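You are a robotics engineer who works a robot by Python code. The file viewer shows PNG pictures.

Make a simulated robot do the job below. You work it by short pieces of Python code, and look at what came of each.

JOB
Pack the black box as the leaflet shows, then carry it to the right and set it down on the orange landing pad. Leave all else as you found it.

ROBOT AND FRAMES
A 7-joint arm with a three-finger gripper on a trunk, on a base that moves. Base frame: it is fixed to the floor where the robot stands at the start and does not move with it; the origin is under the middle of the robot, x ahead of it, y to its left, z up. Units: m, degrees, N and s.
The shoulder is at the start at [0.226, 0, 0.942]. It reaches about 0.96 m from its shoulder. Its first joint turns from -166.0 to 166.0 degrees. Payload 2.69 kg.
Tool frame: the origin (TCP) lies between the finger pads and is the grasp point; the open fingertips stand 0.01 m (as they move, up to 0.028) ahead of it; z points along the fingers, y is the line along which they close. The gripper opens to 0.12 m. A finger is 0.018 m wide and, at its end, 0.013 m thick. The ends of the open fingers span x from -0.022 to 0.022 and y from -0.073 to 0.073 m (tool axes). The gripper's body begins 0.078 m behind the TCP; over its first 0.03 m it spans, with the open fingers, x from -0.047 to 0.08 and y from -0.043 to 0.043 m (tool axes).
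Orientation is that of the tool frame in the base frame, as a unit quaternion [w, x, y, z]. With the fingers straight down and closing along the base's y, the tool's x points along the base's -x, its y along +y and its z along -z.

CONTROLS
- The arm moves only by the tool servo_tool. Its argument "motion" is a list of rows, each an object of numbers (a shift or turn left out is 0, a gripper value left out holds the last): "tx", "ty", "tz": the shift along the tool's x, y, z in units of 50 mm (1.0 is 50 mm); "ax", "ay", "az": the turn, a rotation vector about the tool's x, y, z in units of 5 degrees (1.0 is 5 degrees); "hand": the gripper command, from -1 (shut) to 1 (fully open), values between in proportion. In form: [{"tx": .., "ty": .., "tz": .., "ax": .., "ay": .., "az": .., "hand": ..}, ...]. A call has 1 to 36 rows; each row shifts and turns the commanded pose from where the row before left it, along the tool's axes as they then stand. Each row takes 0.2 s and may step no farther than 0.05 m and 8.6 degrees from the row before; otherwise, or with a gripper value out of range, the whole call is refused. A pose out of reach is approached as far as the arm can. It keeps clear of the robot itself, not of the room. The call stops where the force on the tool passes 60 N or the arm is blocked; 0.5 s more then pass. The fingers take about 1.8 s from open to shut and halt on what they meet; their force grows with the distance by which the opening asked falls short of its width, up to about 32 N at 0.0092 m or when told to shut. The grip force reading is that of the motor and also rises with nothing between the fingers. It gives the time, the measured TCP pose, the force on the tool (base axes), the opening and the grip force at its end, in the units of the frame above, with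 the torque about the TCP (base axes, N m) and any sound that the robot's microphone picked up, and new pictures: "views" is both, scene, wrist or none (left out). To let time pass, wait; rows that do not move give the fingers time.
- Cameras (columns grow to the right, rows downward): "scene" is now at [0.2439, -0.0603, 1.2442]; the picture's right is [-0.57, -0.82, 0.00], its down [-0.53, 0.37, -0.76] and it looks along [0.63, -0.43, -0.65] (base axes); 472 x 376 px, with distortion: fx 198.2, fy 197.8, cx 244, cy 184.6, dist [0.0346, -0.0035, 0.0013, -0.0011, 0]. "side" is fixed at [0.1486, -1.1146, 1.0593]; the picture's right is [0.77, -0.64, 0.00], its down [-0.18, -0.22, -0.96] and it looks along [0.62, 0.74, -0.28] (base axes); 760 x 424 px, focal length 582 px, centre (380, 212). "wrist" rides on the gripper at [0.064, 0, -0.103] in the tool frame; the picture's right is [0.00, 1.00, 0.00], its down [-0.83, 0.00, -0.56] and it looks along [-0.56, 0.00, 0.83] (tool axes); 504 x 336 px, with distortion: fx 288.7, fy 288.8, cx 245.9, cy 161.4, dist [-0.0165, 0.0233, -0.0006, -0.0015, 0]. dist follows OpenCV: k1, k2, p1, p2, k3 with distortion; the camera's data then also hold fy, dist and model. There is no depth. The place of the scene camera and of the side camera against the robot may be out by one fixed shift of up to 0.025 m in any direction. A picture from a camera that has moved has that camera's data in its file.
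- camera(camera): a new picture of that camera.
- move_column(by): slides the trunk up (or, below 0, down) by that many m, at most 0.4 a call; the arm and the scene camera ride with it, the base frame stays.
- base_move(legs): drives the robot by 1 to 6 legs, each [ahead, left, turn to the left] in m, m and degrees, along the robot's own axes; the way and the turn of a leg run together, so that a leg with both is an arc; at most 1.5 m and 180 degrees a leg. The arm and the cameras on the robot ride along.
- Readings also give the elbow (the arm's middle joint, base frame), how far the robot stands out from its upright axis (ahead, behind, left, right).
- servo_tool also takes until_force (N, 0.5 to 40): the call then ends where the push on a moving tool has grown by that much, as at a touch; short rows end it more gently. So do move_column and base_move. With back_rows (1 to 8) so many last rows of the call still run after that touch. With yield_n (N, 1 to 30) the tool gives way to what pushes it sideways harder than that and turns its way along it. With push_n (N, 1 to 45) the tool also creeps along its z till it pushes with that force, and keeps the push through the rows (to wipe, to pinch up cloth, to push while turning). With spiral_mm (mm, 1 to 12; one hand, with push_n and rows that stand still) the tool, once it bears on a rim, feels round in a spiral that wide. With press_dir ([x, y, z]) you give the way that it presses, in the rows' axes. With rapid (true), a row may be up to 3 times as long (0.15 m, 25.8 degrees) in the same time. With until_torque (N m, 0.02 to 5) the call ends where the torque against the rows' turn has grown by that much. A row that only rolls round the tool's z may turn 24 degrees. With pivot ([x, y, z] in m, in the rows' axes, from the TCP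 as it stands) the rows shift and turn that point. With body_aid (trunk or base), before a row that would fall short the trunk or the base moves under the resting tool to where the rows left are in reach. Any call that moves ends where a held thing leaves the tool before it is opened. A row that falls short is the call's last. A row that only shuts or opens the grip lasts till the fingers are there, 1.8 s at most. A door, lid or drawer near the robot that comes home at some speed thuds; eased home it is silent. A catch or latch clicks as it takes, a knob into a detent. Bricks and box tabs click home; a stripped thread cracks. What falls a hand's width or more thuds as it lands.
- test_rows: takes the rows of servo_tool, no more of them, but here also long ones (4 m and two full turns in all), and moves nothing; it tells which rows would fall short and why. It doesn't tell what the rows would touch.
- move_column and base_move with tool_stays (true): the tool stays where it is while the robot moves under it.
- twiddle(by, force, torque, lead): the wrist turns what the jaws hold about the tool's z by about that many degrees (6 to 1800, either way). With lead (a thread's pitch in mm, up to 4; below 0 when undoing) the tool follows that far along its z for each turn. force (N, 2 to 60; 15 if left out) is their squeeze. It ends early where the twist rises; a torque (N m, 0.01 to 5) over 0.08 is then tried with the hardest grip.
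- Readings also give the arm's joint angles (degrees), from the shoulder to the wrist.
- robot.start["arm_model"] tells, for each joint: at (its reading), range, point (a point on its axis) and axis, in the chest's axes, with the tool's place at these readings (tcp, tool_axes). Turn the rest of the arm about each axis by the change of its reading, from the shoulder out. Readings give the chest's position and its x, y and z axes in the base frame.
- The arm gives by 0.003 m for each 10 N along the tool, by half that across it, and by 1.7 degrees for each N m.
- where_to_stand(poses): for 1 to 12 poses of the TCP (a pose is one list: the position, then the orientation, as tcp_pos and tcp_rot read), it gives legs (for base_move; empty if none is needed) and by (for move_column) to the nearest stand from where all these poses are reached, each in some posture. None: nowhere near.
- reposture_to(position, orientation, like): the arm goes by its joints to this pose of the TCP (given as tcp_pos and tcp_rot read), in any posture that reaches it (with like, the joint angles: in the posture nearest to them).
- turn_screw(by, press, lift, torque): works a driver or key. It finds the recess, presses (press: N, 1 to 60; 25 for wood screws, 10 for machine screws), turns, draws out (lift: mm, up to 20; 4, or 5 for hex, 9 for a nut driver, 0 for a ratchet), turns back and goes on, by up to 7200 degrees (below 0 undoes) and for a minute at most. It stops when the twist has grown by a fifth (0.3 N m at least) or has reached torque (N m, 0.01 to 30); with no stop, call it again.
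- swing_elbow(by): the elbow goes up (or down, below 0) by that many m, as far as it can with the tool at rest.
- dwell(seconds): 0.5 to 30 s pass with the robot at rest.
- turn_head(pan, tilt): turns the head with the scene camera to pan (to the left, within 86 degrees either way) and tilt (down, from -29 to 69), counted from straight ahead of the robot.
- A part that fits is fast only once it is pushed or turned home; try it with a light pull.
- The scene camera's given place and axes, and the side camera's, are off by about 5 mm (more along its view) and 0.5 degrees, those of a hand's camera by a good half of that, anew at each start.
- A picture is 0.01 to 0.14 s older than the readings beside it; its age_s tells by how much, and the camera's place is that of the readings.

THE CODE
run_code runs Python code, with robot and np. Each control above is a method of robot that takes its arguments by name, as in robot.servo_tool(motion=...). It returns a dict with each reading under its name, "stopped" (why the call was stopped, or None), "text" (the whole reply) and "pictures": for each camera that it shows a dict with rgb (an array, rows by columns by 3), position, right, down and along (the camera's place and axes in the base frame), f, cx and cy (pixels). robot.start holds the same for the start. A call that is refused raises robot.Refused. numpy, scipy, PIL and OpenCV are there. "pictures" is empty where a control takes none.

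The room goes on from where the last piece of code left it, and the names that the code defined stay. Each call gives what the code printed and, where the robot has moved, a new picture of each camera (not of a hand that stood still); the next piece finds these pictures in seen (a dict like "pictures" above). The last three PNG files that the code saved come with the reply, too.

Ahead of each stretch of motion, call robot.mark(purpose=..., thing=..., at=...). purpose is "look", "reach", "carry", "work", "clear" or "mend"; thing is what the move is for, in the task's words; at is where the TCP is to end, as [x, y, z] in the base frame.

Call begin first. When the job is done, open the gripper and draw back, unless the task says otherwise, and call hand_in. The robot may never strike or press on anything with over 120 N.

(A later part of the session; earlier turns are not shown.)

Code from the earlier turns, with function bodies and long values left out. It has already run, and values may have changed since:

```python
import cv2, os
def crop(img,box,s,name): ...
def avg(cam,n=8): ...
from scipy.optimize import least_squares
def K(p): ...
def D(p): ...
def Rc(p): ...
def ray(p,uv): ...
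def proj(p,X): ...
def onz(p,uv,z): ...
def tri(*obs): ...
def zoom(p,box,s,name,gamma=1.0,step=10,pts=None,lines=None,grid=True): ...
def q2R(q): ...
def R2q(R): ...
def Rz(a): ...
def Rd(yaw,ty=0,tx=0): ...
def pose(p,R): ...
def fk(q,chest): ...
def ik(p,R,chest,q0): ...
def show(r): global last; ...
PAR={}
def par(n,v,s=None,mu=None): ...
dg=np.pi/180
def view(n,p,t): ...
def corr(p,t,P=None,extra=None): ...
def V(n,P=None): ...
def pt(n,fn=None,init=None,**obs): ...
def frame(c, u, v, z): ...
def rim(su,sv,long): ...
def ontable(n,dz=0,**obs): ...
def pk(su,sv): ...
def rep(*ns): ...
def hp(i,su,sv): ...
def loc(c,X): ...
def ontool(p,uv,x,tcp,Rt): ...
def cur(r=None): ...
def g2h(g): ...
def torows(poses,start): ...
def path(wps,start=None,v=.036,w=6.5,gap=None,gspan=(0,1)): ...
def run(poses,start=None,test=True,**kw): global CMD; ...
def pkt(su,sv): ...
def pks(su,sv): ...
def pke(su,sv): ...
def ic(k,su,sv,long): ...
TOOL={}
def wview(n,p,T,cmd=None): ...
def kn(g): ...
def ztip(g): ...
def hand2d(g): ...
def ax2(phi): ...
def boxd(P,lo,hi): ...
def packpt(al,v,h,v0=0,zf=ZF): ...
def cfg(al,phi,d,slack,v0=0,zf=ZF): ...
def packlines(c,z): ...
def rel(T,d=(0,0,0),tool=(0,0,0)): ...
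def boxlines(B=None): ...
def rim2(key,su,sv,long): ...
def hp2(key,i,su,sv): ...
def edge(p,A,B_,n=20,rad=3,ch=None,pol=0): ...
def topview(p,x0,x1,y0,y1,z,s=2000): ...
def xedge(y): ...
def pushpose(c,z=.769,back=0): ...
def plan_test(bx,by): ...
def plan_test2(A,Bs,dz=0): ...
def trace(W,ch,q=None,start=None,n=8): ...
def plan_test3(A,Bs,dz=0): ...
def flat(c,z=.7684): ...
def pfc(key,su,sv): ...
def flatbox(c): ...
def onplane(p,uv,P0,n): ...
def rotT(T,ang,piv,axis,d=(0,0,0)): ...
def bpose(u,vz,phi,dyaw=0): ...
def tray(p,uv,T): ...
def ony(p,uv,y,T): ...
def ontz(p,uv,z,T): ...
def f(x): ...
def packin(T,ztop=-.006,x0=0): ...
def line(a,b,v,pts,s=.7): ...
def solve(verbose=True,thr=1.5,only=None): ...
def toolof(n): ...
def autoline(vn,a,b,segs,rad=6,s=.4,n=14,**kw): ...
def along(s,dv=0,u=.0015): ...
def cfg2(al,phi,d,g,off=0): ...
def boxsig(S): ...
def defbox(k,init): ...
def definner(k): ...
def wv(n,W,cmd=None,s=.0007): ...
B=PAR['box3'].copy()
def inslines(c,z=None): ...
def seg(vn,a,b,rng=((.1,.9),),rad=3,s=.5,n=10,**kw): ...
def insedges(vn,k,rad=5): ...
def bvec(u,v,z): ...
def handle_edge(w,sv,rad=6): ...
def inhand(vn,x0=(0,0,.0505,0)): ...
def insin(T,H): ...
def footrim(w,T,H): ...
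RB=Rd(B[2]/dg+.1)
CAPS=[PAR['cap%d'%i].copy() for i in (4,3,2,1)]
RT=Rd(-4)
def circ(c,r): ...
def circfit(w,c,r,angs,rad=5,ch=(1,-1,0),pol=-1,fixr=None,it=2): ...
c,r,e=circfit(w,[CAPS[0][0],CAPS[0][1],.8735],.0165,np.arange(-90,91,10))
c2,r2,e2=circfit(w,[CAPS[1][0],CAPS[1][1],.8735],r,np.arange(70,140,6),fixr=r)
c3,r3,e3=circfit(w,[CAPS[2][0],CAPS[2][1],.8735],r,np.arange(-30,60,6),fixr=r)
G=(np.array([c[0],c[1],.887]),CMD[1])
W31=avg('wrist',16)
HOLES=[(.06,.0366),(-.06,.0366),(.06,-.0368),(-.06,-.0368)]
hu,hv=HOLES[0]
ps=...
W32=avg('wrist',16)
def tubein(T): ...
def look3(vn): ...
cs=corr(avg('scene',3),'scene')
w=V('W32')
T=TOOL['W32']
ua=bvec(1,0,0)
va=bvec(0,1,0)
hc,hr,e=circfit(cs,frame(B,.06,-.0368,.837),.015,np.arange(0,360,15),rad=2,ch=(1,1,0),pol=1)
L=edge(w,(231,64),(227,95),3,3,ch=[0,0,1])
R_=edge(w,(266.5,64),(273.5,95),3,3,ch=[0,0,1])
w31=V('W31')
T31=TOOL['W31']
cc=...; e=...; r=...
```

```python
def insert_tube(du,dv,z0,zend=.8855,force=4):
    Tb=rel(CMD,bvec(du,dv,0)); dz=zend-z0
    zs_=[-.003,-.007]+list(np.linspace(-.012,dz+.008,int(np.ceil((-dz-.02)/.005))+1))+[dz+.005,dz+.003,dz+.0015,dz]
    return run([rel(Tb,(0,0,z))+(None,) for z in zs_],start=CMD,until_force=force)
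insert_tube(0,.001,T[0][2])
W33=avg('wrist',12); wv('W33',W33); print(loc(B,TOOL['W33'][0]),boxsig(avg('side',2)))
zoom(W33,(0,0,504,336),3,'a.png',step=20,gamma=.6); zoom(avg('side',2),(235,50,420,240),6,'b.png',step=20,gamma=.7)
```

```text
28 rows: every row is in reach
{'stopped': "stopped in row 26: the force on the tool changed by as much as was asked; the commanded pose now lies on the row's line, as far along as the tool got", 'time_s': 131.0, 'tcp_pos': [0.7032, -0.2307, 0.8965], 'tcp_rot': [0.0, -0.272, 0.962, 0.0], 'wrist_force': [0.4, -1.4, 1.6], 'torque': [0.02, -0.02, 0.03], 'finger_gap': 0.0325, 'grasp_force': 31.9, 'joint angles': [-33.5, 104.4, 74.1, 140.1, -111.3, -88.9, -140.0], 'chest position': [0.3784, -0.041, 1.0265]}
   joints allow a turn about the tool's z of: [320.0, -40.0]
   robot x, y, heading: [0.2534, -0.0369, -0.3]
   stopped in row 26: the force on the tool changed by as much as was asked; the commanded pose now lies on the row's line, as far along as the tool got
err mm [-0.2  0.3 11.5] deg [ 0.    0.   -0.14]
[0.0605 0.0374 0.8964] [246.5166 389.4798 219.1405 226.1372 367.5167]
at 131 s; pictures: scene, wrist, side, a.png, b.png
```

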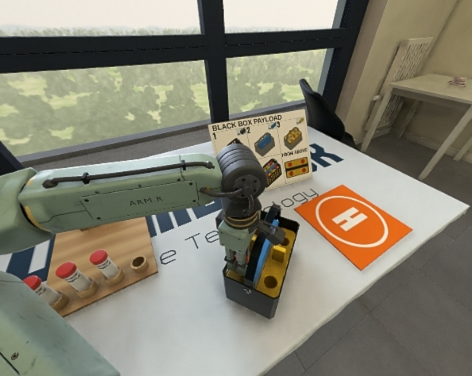

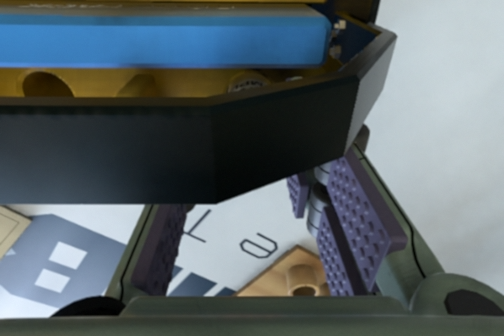

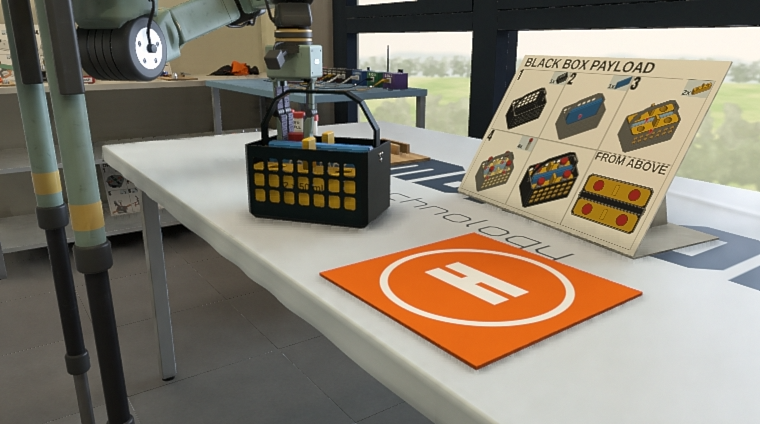

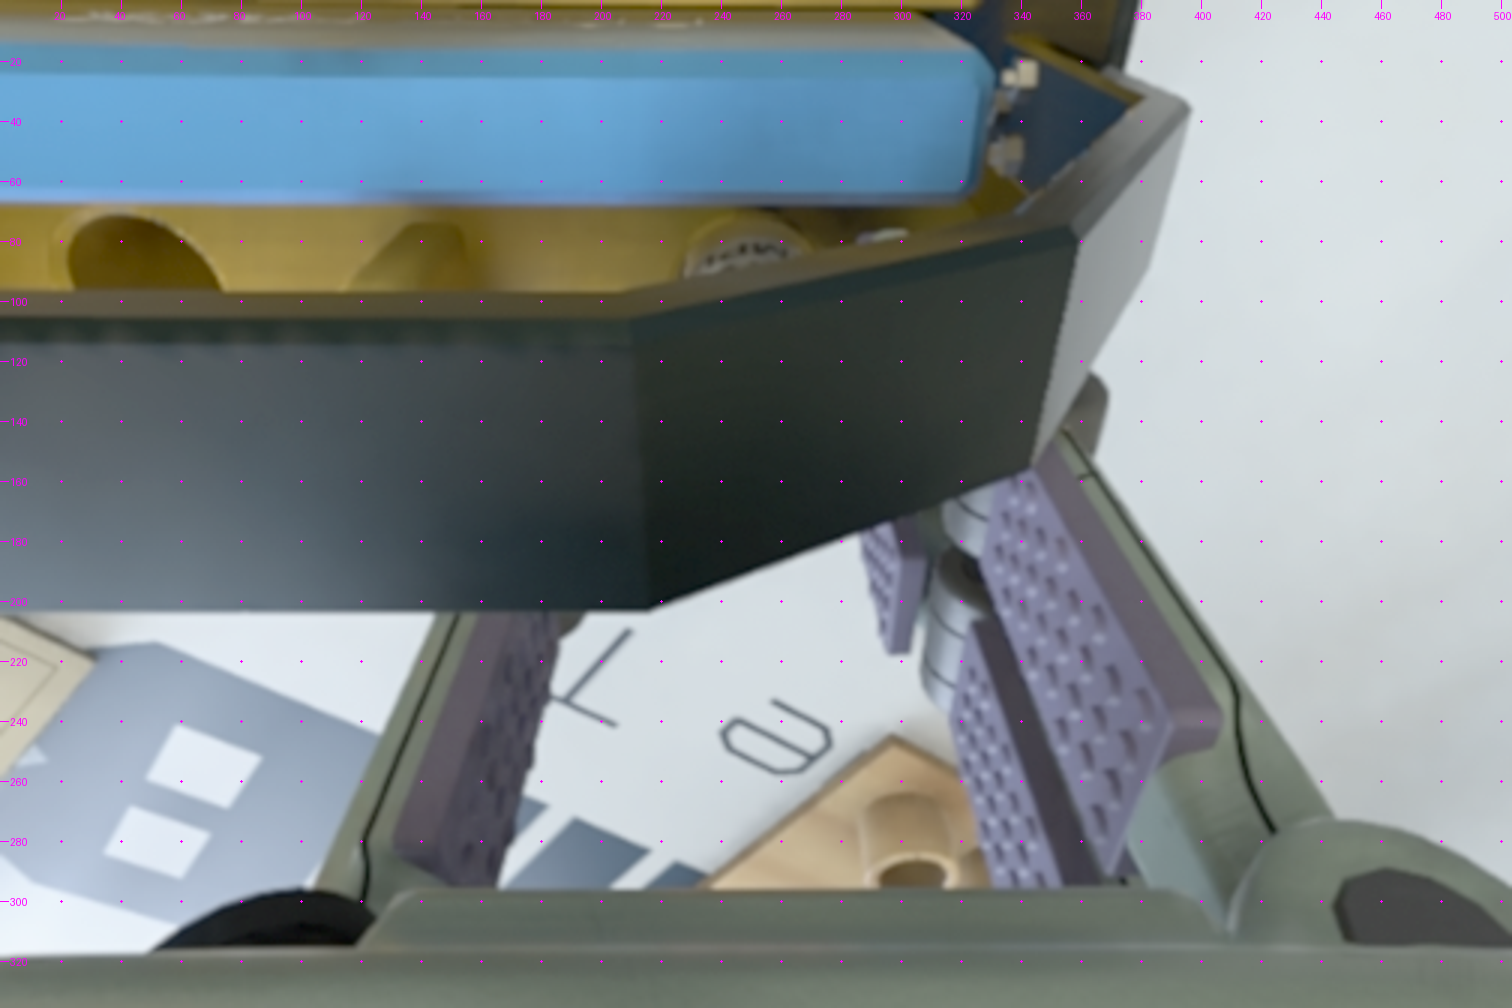

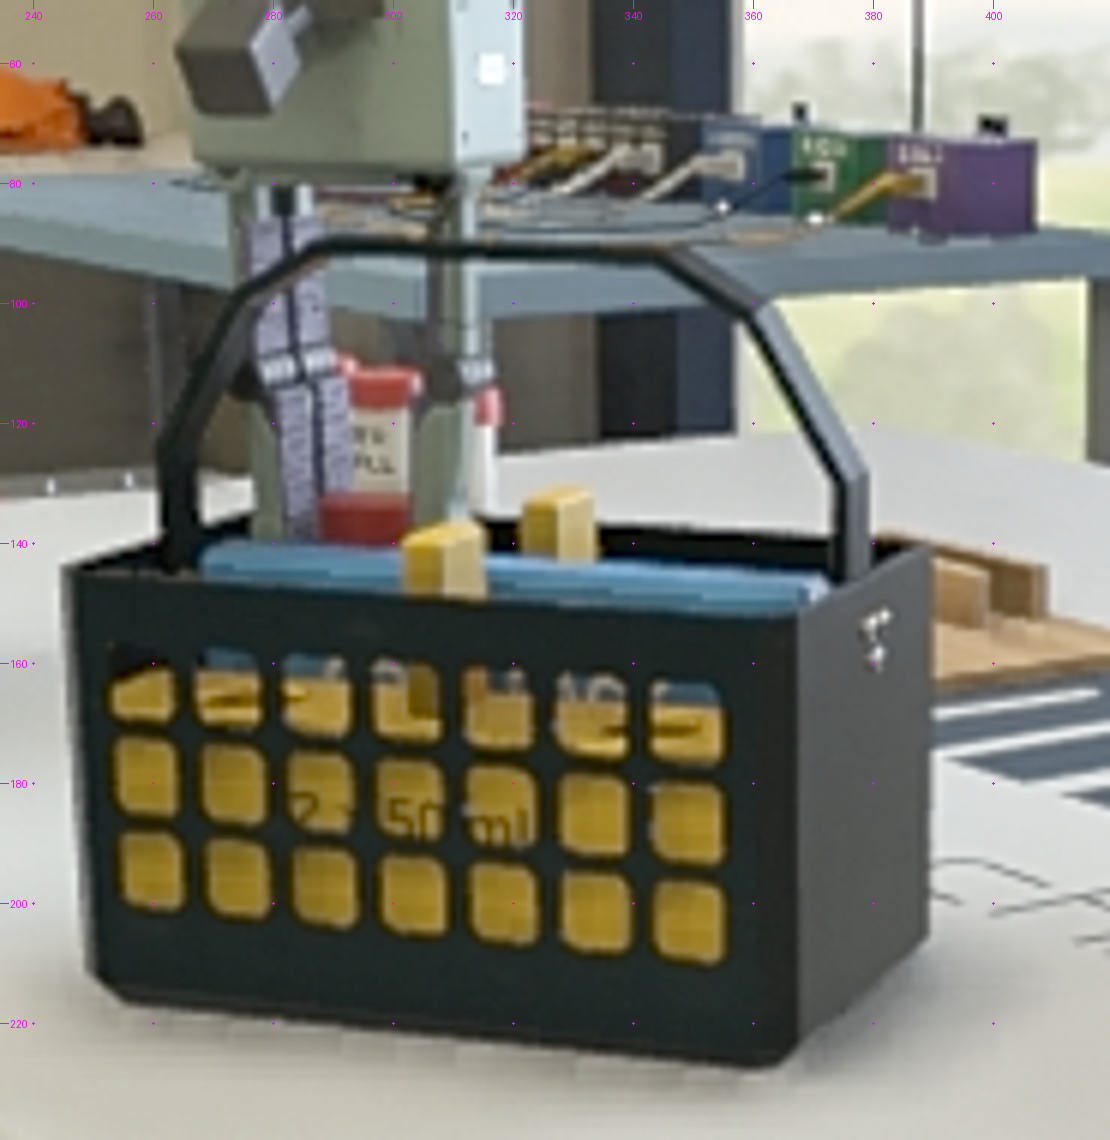

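```python
TUBES=[None,np.array([.9112,.0401,.8735]),np.array([.9169,.1021,.8735]),np.array([.9228,.164,.8735])]
def next_tube(i,vn,hole):
    global W_
    hu,hv=hole; T=(TOOL[vn][0],CMD[1]); up=rel(T,bvec(0,np.sign(hv)*.001,.04))
    robot.mark(purpose='clear',thing='sample tube',at=up[0].tolist())
    run([T+(g2h(.045),)]+path([up],start=T,v=.025),start=T,test=False)
    c=TUBES[i]; robot.mark(purpose='reach',thing='sample tube',at=[c[0],c[1],.887])
    if hv>0: W=[(frame(B,hu+.01,hv+.035,.965),RB)]
    else: W=[(frame(B,hu+.012,hv-.003,.995),RB),(frame(B,hu+.04,.02,1.01),Rd(26))]
    run(path(W+[([c[0]-.012,c[1]-.025,.955],RT),([c[0],c[1]-.001,.917],RT)],start=CMD),start=CMD)
    n='T%da'%i; wv(n,avg('wrist',12)); w=V(n)
    c,r,e=circfit(w,c,.0162,np.arange(-80,81,10),rad=6); print('cap',c,r,e,'off',(c-TUBES[i])*1000)
    return n,c,r,e
def grip_tube(i,n,c):
    T=(TOOL[n][0],CMD[1]); G=(np.array([c[0],c[1],.887]),CMD[1])
    run(path([G],start=T,v=.016)+[G+(-1.,)]*3,start=T,test=False)
    n='T%db'%i; wv(n,avg('wrist',12)); T=TOOL[n]
    cc,r,e=circfit(V(n),c,.0162,np.arange(-60,61,10),fixr=.0162); print('cap in tool',T[1].T@(cc-T[0])); return n
n,c,r,e=next_tube(1,'W33',HOLES[0])
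if e<.4 and abs(r-.0162)<.0007: n=grip_tube(1,n,c)
```

```text
{'stopped': None, 'time_s': 132.6, 'tcp_pos': [0.7046, -0.2309, 0.9359], 'tcp_rot': [0.0, -0.272, 0.962, 0.0], 'wrist_force': [-0.6, 0.6, -0.2], 'torque': [0.02, 0.01, 0.02], 'finger_gap': 0.0452, 'grasp_force': 0.2, 'joint angles': [-33.8, 106.3, 67.8, 137.3, -117.1, -92.3, -138.8], 'chest position': [0.3785, -0.041, 1.0265]}
   joints allow a turn about the tool's z of: [320.0, -40.0]
   robot x, y, heading: [0.2534, -0.0369, -0.3]
err mm [ 0.8 -0.8 -0.6] deg [ 0.    0.   -0.14]
13 rows: every row is in reach
{'stopped': None, 'time_s': 135.6, 'tcp_pos': [0.9107, 0.0405, 0.9152], 'tcp_rot': [-0.001, 0.034, 0.999, 0.0], 'wrist_force': [0.1, -0.2, 1.2], 'torque': [0.01, 0.0, 0.03], 'finger_gap': 0.0452, 'grasp_force': 0.0, 'joint angles': [-68.4, 100.3, 77.9, 112.9, -104.3, -97.1, -42.7], 'chest position': [0.379, -0.0401, 1.0259]}
   joints allow a turn about the tool's z of: [210.0, -130.0]
   robot x, y, heading: [0.2534, -0.0369, -0.3]
err mm [-0.5  1.4 -1.8] deg [ 0.    0.11 -0.1 ]
cap [0.9098 0.0402 0.8735] 0.01625910813556965 0.13950703923648577 off [-1.3699  0.0908  0.    ]
{'stopped': None, 'time_s': 138.0, 'tcp_pos': [0.9097, 0.0382, 0.8866], 'tcp_rot': [-0.001, 0.033, 0.999, 0.0], 'wrist_force': [0.6, -0.6, -0.3], 'torque': [-0.03, -0.01, 0.01], 'finger_gap': 0.0326, 'grasp_force': 31.8, 'joint angles': [-68.5, 98.0, 80.5, 114.3, -101.3, -95.4, -43.3], 'chest position': [0.3791, -0.0401, 1.0259]}
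   mean force: [0.08, 0.22, -0.05]
   joints allow a turn about the tool's z of: [210.0, -130.0]
   robot x, y, heading: [0.2534, -0.0369, -0.3]
err mm [-0.1 -2.  -0.4] deg [ 0.    0.11 -0.22]
cap in tool [-0.0003  0.0005  0.014 ]
at 138 s; pictures: scene, wrist, side
```

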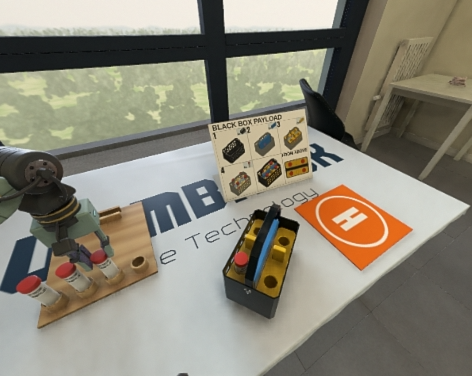

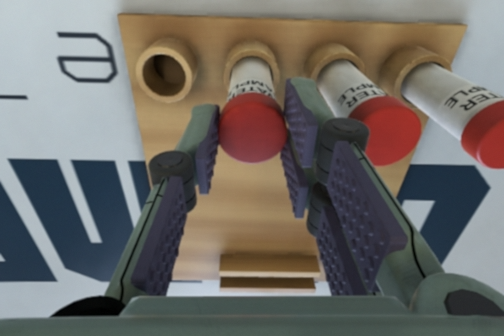

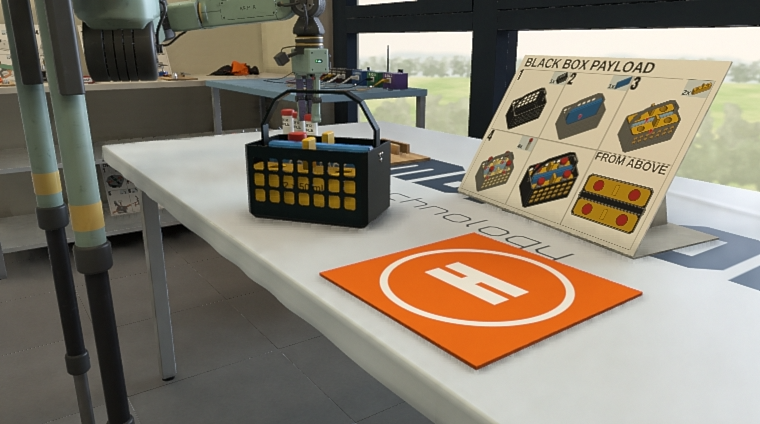

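```python
def carry_tube(i,n,hole):
    hu,hv=hole; T=(TOOL[n][0],CMD[1])
    robot.mark(purpose='carry',thing='sample tube',at=frame(B,hu,hv,.896).tolist())
    if hv>0: W=[(frame(B,hu+.025,hv+.09,1.02),Rd(26)),(frame(B,hu,hv+.004,1.022),RB),(frame(B,hu,hv+.001,.995),RB)]
    else: W=[(frame(B,hu+.02,.05,1.10),Rd(26)),(frame(B,hu,hv+.004,1.106),RB),(frame(B,hu,hv-.002,1.08),RB),(frame(B,hu,hv-.001,.995),RB)]
    run(path([rel(T,(0,0,.045))]+W,start=T,v=.028),start=T)
    n='T%dc'%i; wv(n,avg('wrist',16)); T=TOOL[n]; print(loc(B,T[0]),loc(B,T[0]+T[1][:,2]*.1286)); look3(n); return n
n=carry_tube(1,n,HOLES[1])
```

```text
20 rows: every row is in reach
{'stopped': None, 'time_s': 142.5, 'tcp_pos': [0.7681, -0.3311, 0.9947], 'tcp_rot': [-0.003, -0.273, 0.962, -0.001], 'wrist_force': [0.9, 0.2, -0.5], 'torque': [-0.01, 0.01, -0.01], 'finger_gap': 0.0326, 'grasp_force': 31.9, 'joint angles': [-16.7, 110.2, 71.3, 112.7, -116.3, -98.1, -133.0], 'chest position': [0.379, -0.0405, 1.0277]}
   joints allow a turn about the tool's z of: [310.0, -40.0]
   robot x, y, heading: [0.2534, -0.0369, -0.3]
err mm [ 2.3  2.4 -0.3] deg [ 0.02  0.36 -0.25]
[-0.0592  0.0403  0.995 ] [-0.0592  0.0395  0.8665]
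at 142 s; pictures: scene, wrist, side, a.png, b.png, c.png
```

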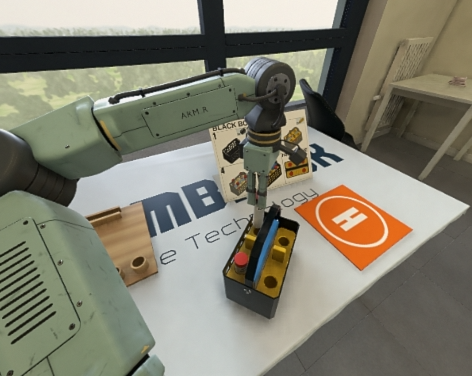

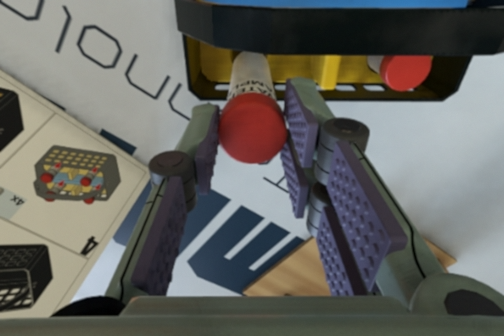

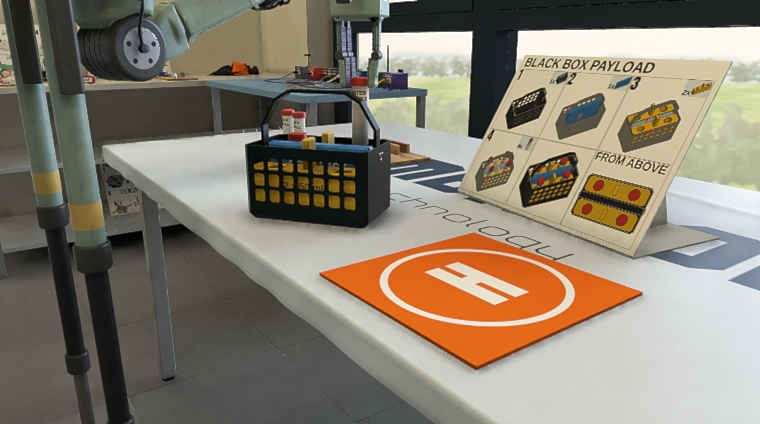

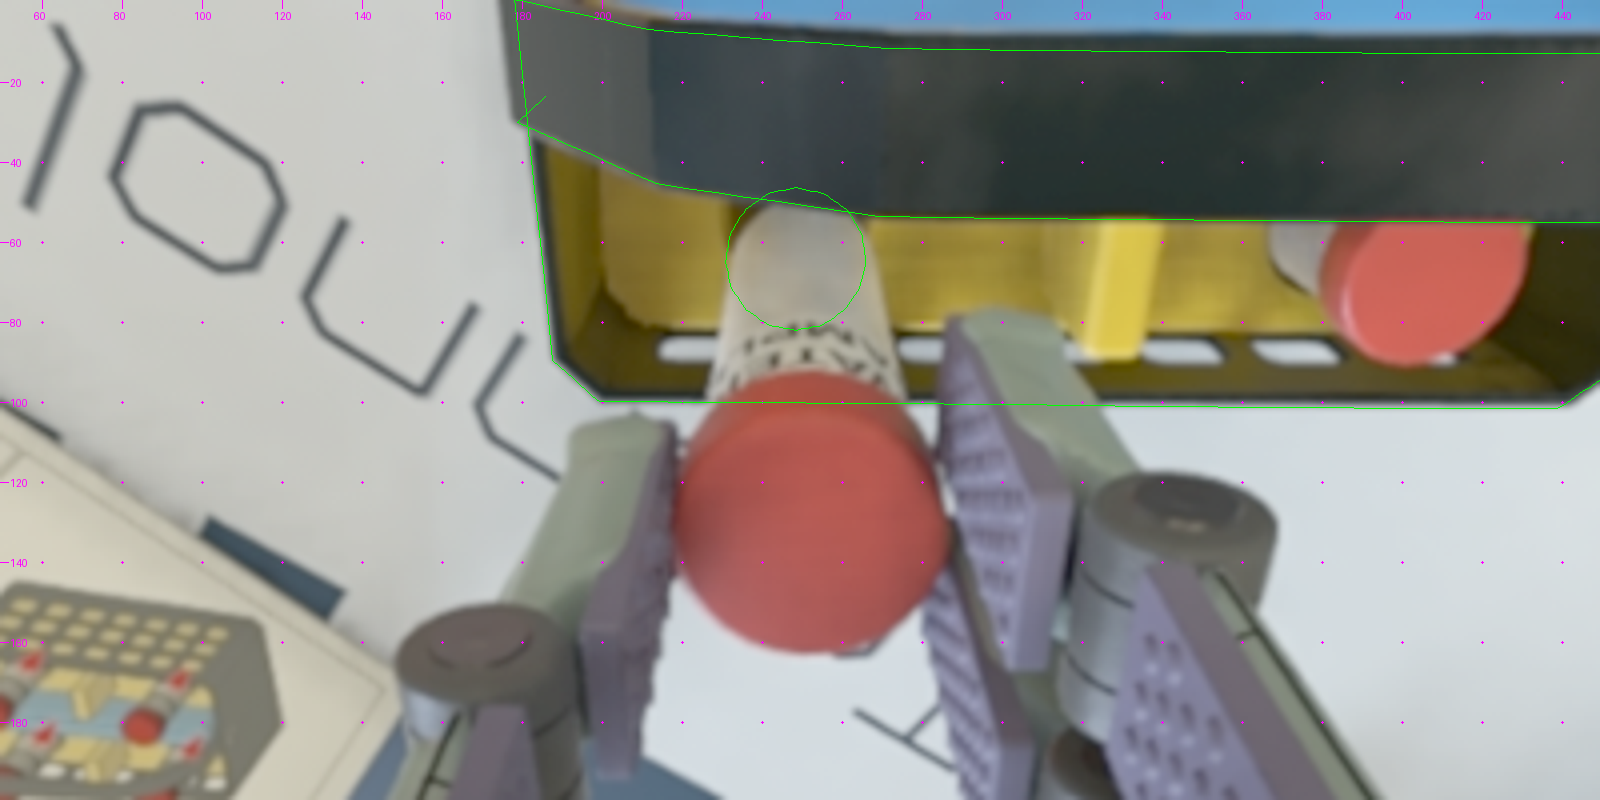

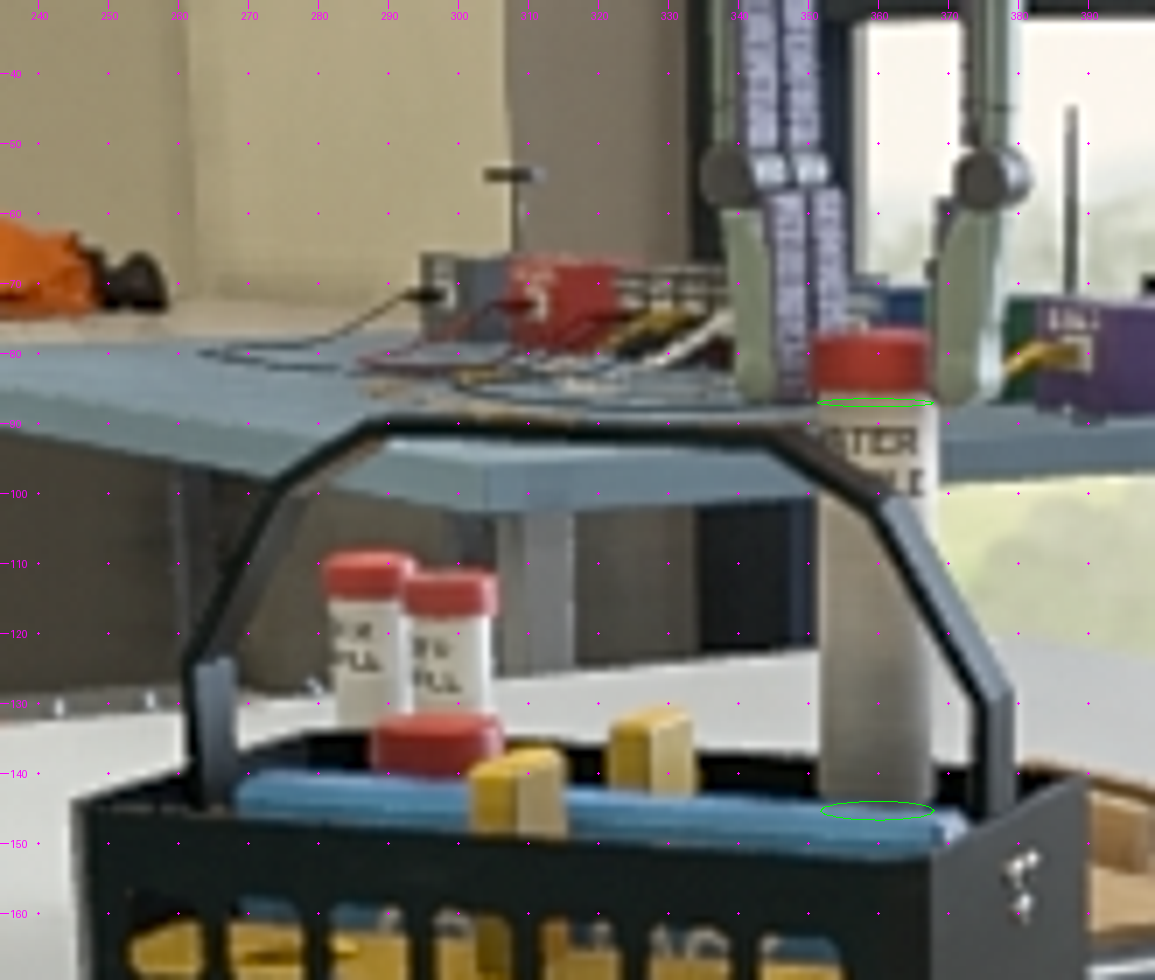

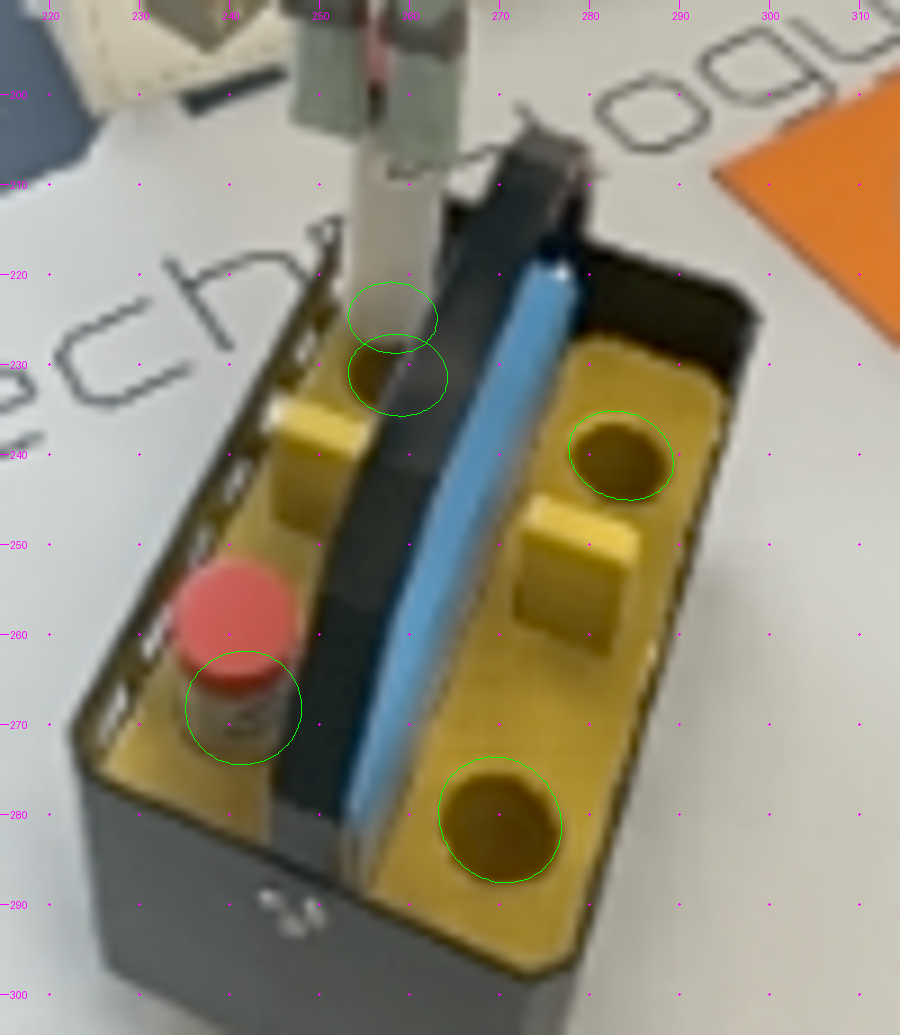

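```python
insert_tube(-.0016,-.003,TOOL[n][0][2],zend=.8915)
wv('T1d',avg('wrist',8)); print(loc(B,TOOL['T1d'][0]),boxsig(avg('side',2)))
```

```text
24 rows: every row is in reach
{'stopped': "stopped in row 24: the force on the tool changed by as much as was asked; the commanded pose now lies on the row's line, as far along as the tool got", 'time_s': 147.7, 'tcp_pos': [0.7663, -0.3349, 0.8961], 'tcp_rot': [-0.002, -0.272, 0.962, -0.001], 'wrist_force': [-0.1, 0.6, 0.2], 'torque': [-0.02, 0.02, 0.0], 'finger_gap': 0.0326, 'grasp_force': 31.9, 'joint angles': [-16.5, 103.9, 81.3, 119.3, -106.5, -90.3, -135.7], 'chest position': [0.3797, -0.042, 1.0262]}
   joints allow a turn about the tool's z of: [310.0, -40.0]
   robot x, y, heading: [0.2534, -0.0369, -0.3]
   stopped in row 24: the force on the tool changed by as much as was asked; the commanded pose now lies on the row's line, as far along as the tool got
err mm [2.3 1.5 4.6] deg [ 0.05  0.25 -0.14]
[-0.0611  0.0371  0.896 ] [246.5166 389.4798 219.1405 226.1372 367.5333]
at 148 s; pictures: scene, wrist, side
```

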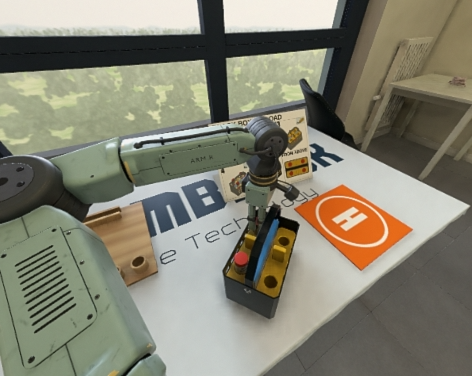

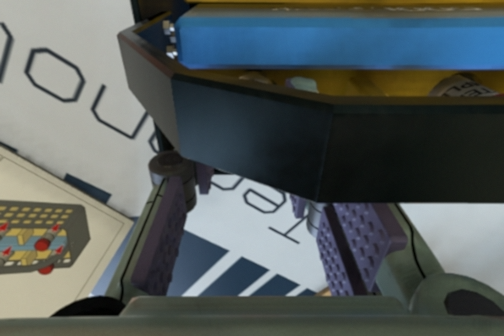

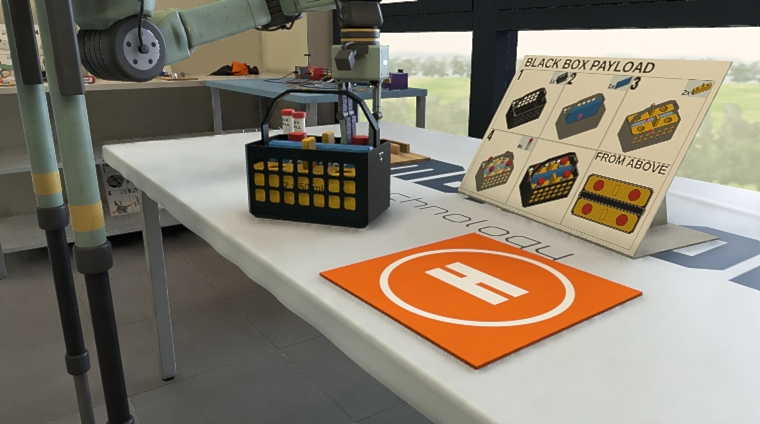

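```python
n,c,r,e=next_tube(2,'T1d',HOLES[1])
if e<.4 and abs(r-.0162)<.0007: n=grip_tube(2,n,c)
for hu,hv in HOLES[2:]:
    W=[rel(CMD,(0,0,.045)),(frame(B,hu+.02,.05,1.10),Rd(26)),(frame(B,hu,hv+.004,1.106),RB),(frame(B,hu,hv,.995),RB),(frame(B,hu,hv,.89),RB)]
    print(robot.test_rows(motion=torows([(p,R,None) for p,R in W],CMD))['text'])
```

```text
{'stopped': None, 'time_s': 149.5, 'tcp_pos': [0.7691, -0.3344, 0.9351], 'tcp_rot': [-0.002, -0.272, 0.962, -0.001], 'wrist_force': [-0.3, 0.2, -0.4], 'torque': [0.03, 0.01, -0.01], 'finger_gap': 0.0451, 'grasp_force': 0.1, 'joint angles': [-16.6, 106.1, 76.7, 116.9, -110.5, -93.9, -134.6], 'chest position': [0.3797, -0.042, 1.0262]}
   joints allow a turn about the tool's z of: [310.0, -40.0]
   robot x, y, heading: [0.2534, -0.0369, -0.3]
err mm [ 2.3 -0.2 -0.9] deg [ 0.05  0.25 -0.14]
16 rows: every row is in reach
{'stopped': None, 'time_s': 153.3, 'tcp_pos': [0.9172, 0.1032, 0.9171], 'tcp_rot': [0.001, 0.035, 0.999, -0.002], 'wrist_force': [-0.3, -0.4, -0.2], 'torque': [-0.02, 0.01, -0.06], 'finger_gap': 0.0451, 'grasp_force': 0.0, 'joint angles': [-73.9, 100.3, 78.4, 108.7, -103.6, -97.3, -32.9], 'chest position': [0.3798, -0.042, 1.0258]}
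   joints allow a turn about the tool's z of: [200.0, -140.0]
   robot x, y, heading: [0.2533, -0.0369, -0.3]
err mm [0.3 2.1 0.1] deg [ 0.23 -0.12  0.01]
cap [0.9168 0.1027 0.8735] 0.016187057371010113 0.12125506738955477 off [-0.0587  0.5788  0.    ]
{'stopped': None, 'time_s': 155.7, 'tcp_pos': [0.9161, 0.1012, 0.8867], 'tcp_rot': [0.001, 0.033, 0.999, -0.003], 'wrist_force': [0.0, -0.4, 0.2], 'torque': [-0.01, -0.02, -0.02], 'finger_gap': 0.0326, 'grasp_force': 32.0, 'joint angles': [-74.1, 98.6, 81.5, 110.0, -101.1, -94.7, -33.2], 'chest position': [0.3798, -0.042, 1.0258]}
   mean force: [0.28, -0.15, 0.44]
   joints allow a turn about the tool's z of: [200.0, -140.0]
   robot x, y, heading: [0.2534, -0.0369, -0.3]
err mm [-0.7 -1.5 -0.3] deg [ 0.34 -0.13 -0.22]
cap in tool [0.0003 0.0005 0.0139]
every row is in reach
every row is in reach
at 156 s; pictures: scene, wrist, side
```

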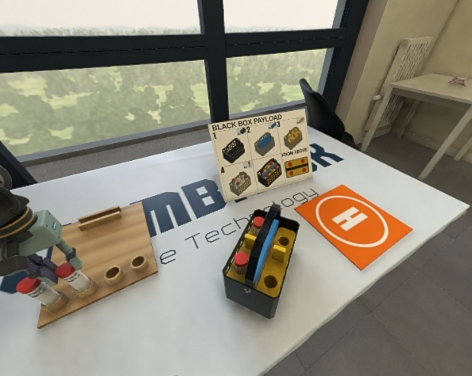

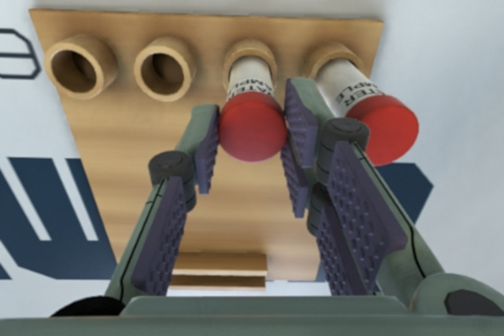

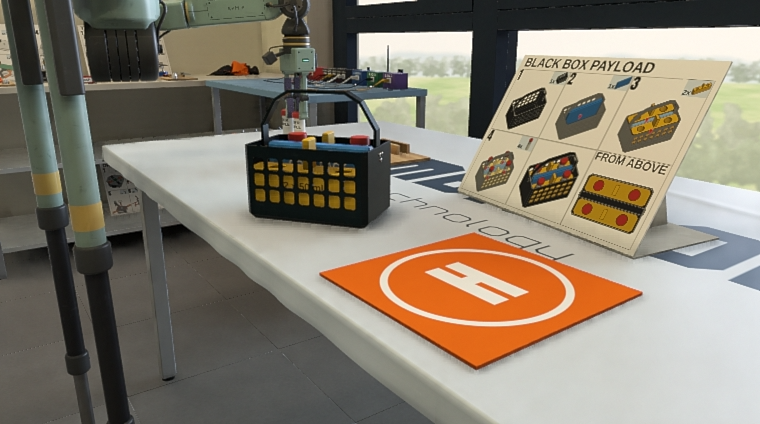

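```python
n=carry_tube(2,n,HOLES[3])
```

```text
29 rows: every row is in reach
{'stopped': None, 'time_s': 161.9, 'tcp_pos': [0.7041, -0.3729, 0.9942], 'tcp_rot': [-0.002, -0.273, 0.962, -0.002], 'wrist_force': [0.1, -0.2, -0.9], 'torque': [-0.03, -0.02, -0.04], 'finger_gap': 0.0326, 'grasp_force': 32.2, 'joint angles': [-8.2, 113.3, 72.1, 114.5, -118.7, -95.0, -143.1], 'chest position': [0.3798, -0.042, 1.0264]}
   joints allow a turn about the tool's z of: [320.0, -30.0]
   robot x, y, heading: [0.2534, -0.0369, -0.3]
err mm [ 2.7 -0.2 -0.8] deg [ 0.16  0.28 -0.25]
[-0.0619 -0.0364  0.9948] [-0.0622 -0.037   0.8662]
at 162 s; pictures: scene, wrist, side, a.png, b.png, c.png
```

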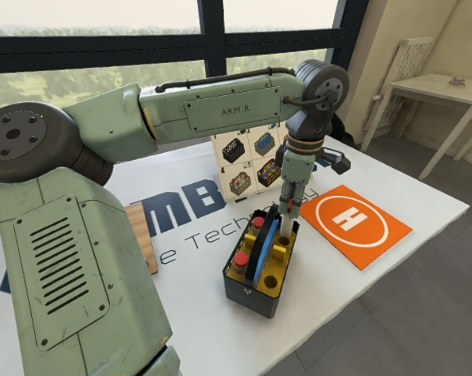

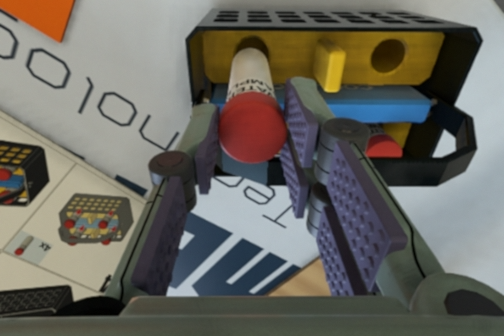

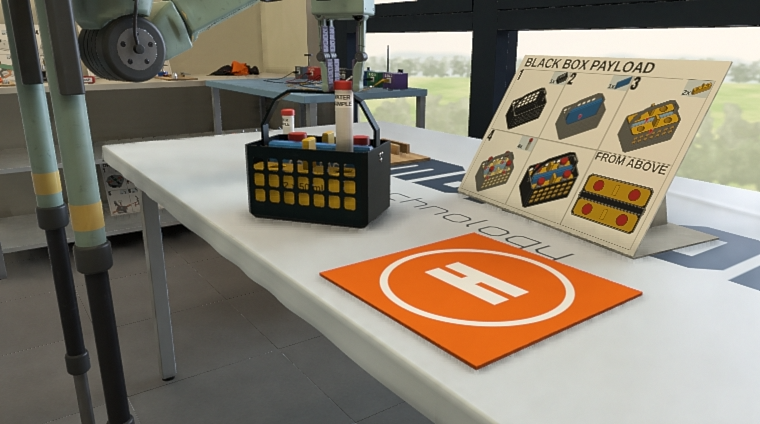

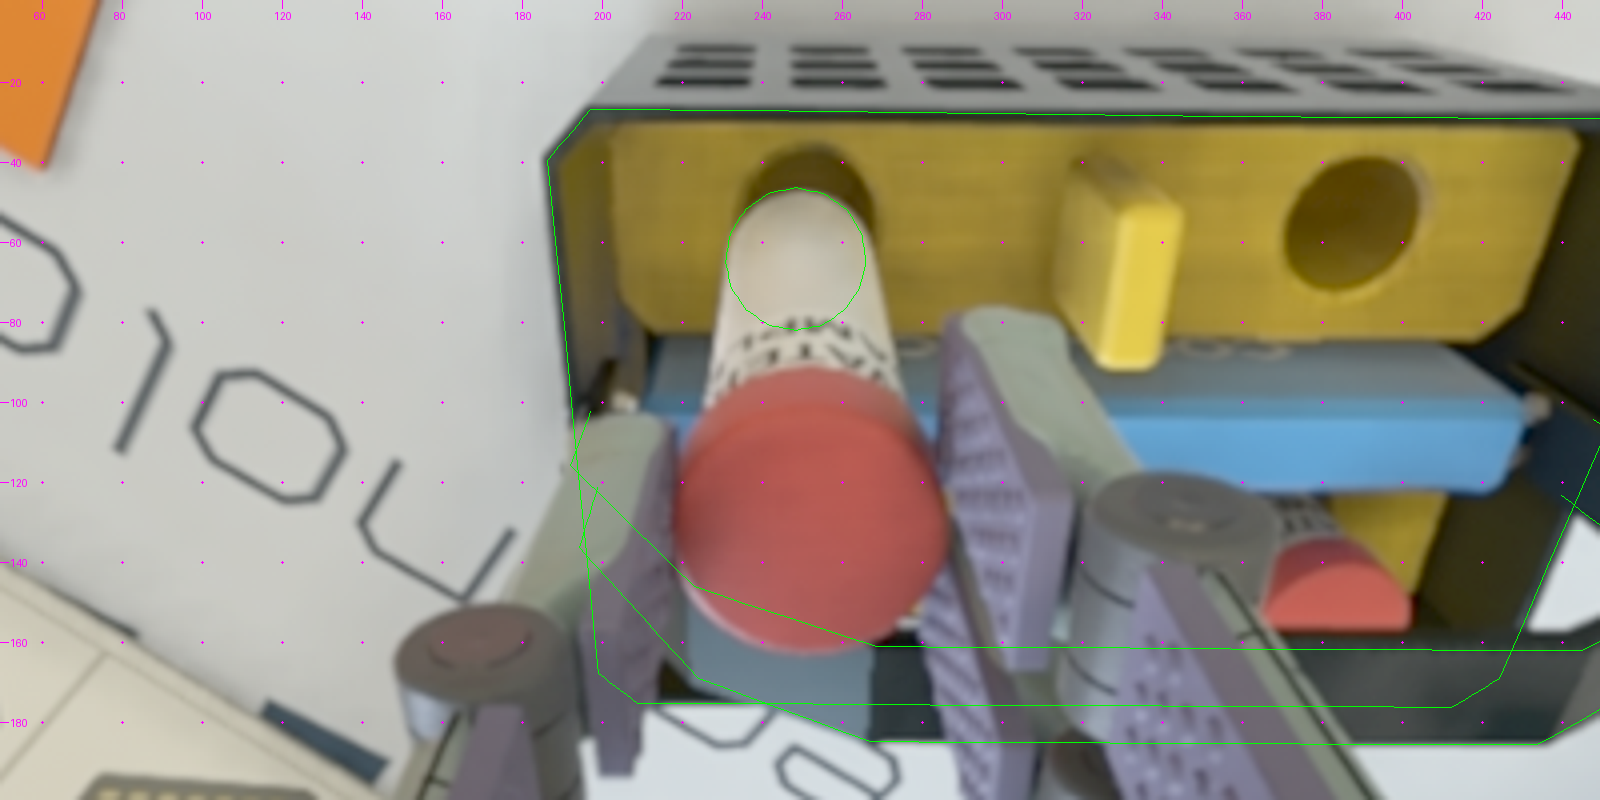

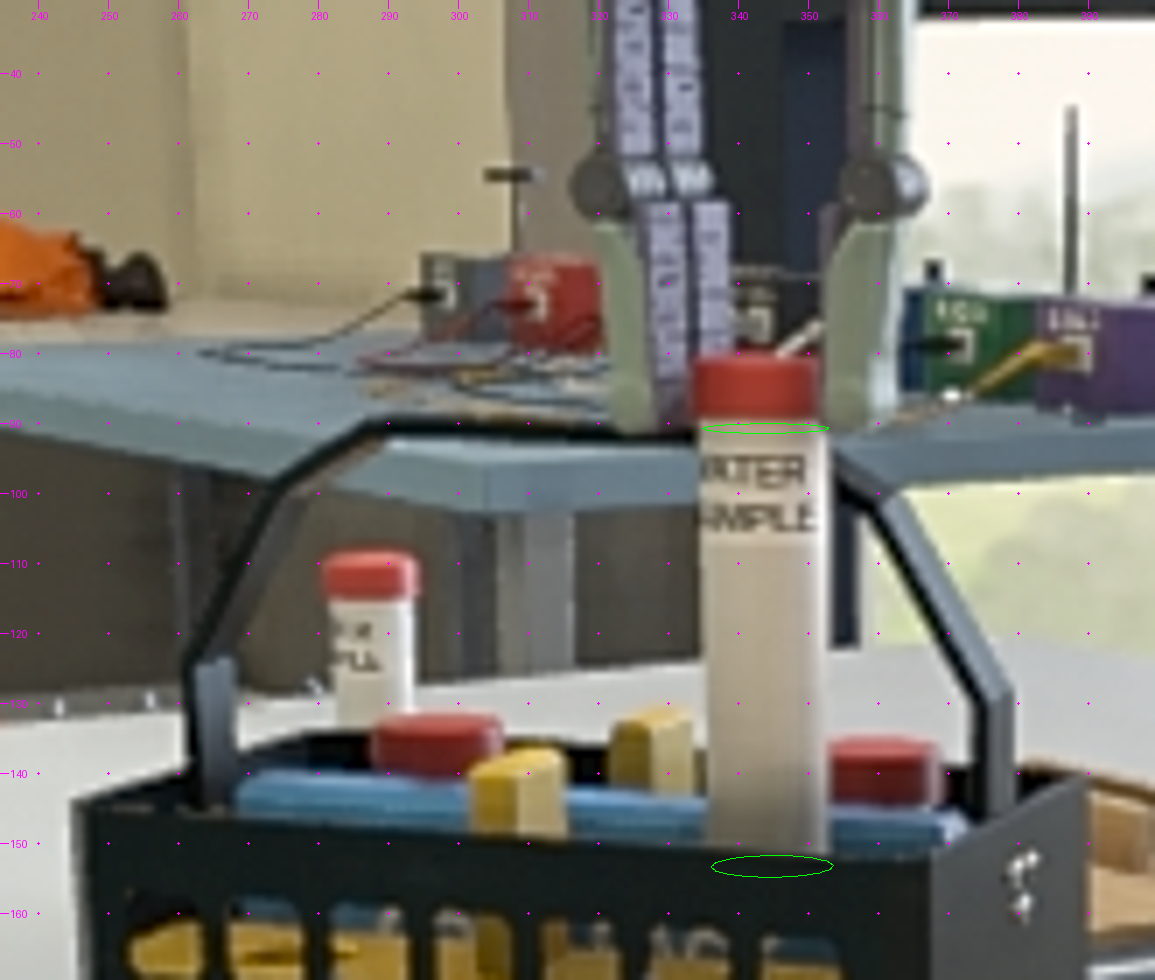

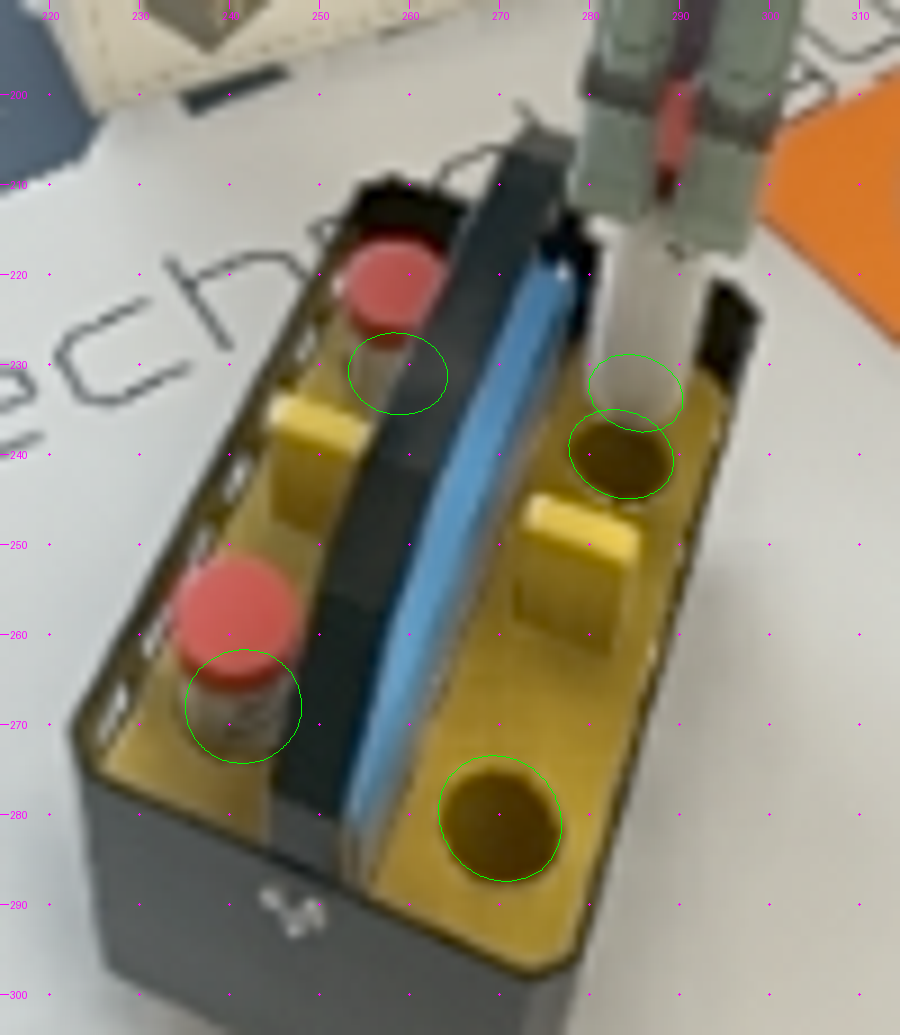

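```python
def near_offset(n,hole):
    w=V(n); T=TOOL[n]; by=B[2]/dg
    hc,hr,e=circfit(w,frame(B,*hole,.836),.015,np.arange(115,246,8)+by,rad=5,ch=(1,1,0),pol=1,fixr=.015)
    f0=T[0]+T[1][:,2]*.127
    fc,fr,e2=circfit(w,f0,.014,np.arange(95,266,8)+by,rad=4,ch=(0,0,1),pol=-1,fixr=.0141)
    d=loc(B,hc)-loc(B,fc); print('hole',loc(B,hc),e,'foot',loc(B,fc),e2,'d',d*1000); return d,max(e,e2)
d,e=near_offset(n,HOLES[3])
if e<.5 and np.abs(d[:2]).max()<.004:
    insert_tube(d[0],d[1],TOOL[n][0][2],zend=.8915)
    wv('T2d',avg('wrist',8)); print(loc(B,TOOL['T2d'][0]),boxsig(avg('side',2)))
```

```text
hole [-0.0599 -0.0386  0.836 ] 0.6529228652460349 foot [-0.0613 -0.0367  0.8678] 0.18570876222548832 d [  1.3666  -1.9238 -31.8459]
at 162 s; pictures: none, as the robot has not moved
```

```python
w=V(n); by=B[2]/dg
hl,r,e=circfit(w,frame(B,.0605,-.0368,.837),.015,np.arange(0,360,10),rad=3,ch=(1,1,0),pol=1); print(loc(B,hl),r,e)
hr_,r2,e=circfit(w,frame(B,-.0595,-.0368,.837),r,np.arange(110,251,7)+by,rad=2.5,ch=(1,1,0),pol=1,fixr=r); print(loc(B,hr_),r2,e)
print([loc(B,onz(w,q,.838)) for q in edge(w,(355,84.5),(412,85),3)],[loc(B,onz(w,q,.838)) for q in edge(w,(214,83),(225,83),2)])
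```

```text
[ 0.061  -0.0381  0.837 ] 0.014581437551359386 0.16921217201880293
[-0.0596 -0.0393  0.837 ] 0.01457703944219433 0.5426492763722044
[array([ 0.0373, -0.0135,  0.838 ]), array([ 0.0641, -0.0131,  0.838 ]), array([ 0.0909, -0.0129,  0.838 ])] [array([-0.0935, -0.013 ,  0.838 ]), array([-0.0833, -0.0133,  0.838 ])]
at 162 s; pictures: none, as the robot has not moved
```

```python
insert_tube(.0016,-.0015,TOOL[n][0][2],zend=.8915)
wv('T2d',avg('wrist',8)); print(loc(B,TOOL['T2d'][0]),boxsig(avg('side',2)))
```

```text
24 rows: every row is in reach
{'stopped': "stopped in row 23: the force on the tool changed by as much as was asked; the commanded pose now lies on the row's line, as far along as the tool got", 'time_s': 166.9, 'tcp_pos': [0.6999, -0.3718, 0.8967], 'tcp_rot': [-0.002, -0.273, 0.962, -0.002], 'wrist_force': [0.0, 0.2, 0.3], 'torque': [0.02, -0.04, 0.0], 'finger_gap': 0.0326, 'grasp_force': 32.3, 'joint angles': [-7.7, 107.3, 82.5, 121.8, -108.6, -86.8, -146.5], 'chest position': [0.3793, -0.0402, 1.0267]}
   joints allow a turn about the tool's z of: [320.0, -30.0]
   robot x, y, heading: [0.2534, -0.0369, -0.3]
   stopped in row 23: the force on the tool changed by as much as was asked; the commanded pose now lies on the row's line, as far along as the tool got
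err mm [0.6 0.3 5. ] deg [ 0.16  0.28 -0.25]
[-0.0584 -0.0389  0.8969] [246.5166 389.4798 219.1405 226.1455 367.525 ]
at 167 s; pictures: scene, wrist, side
```

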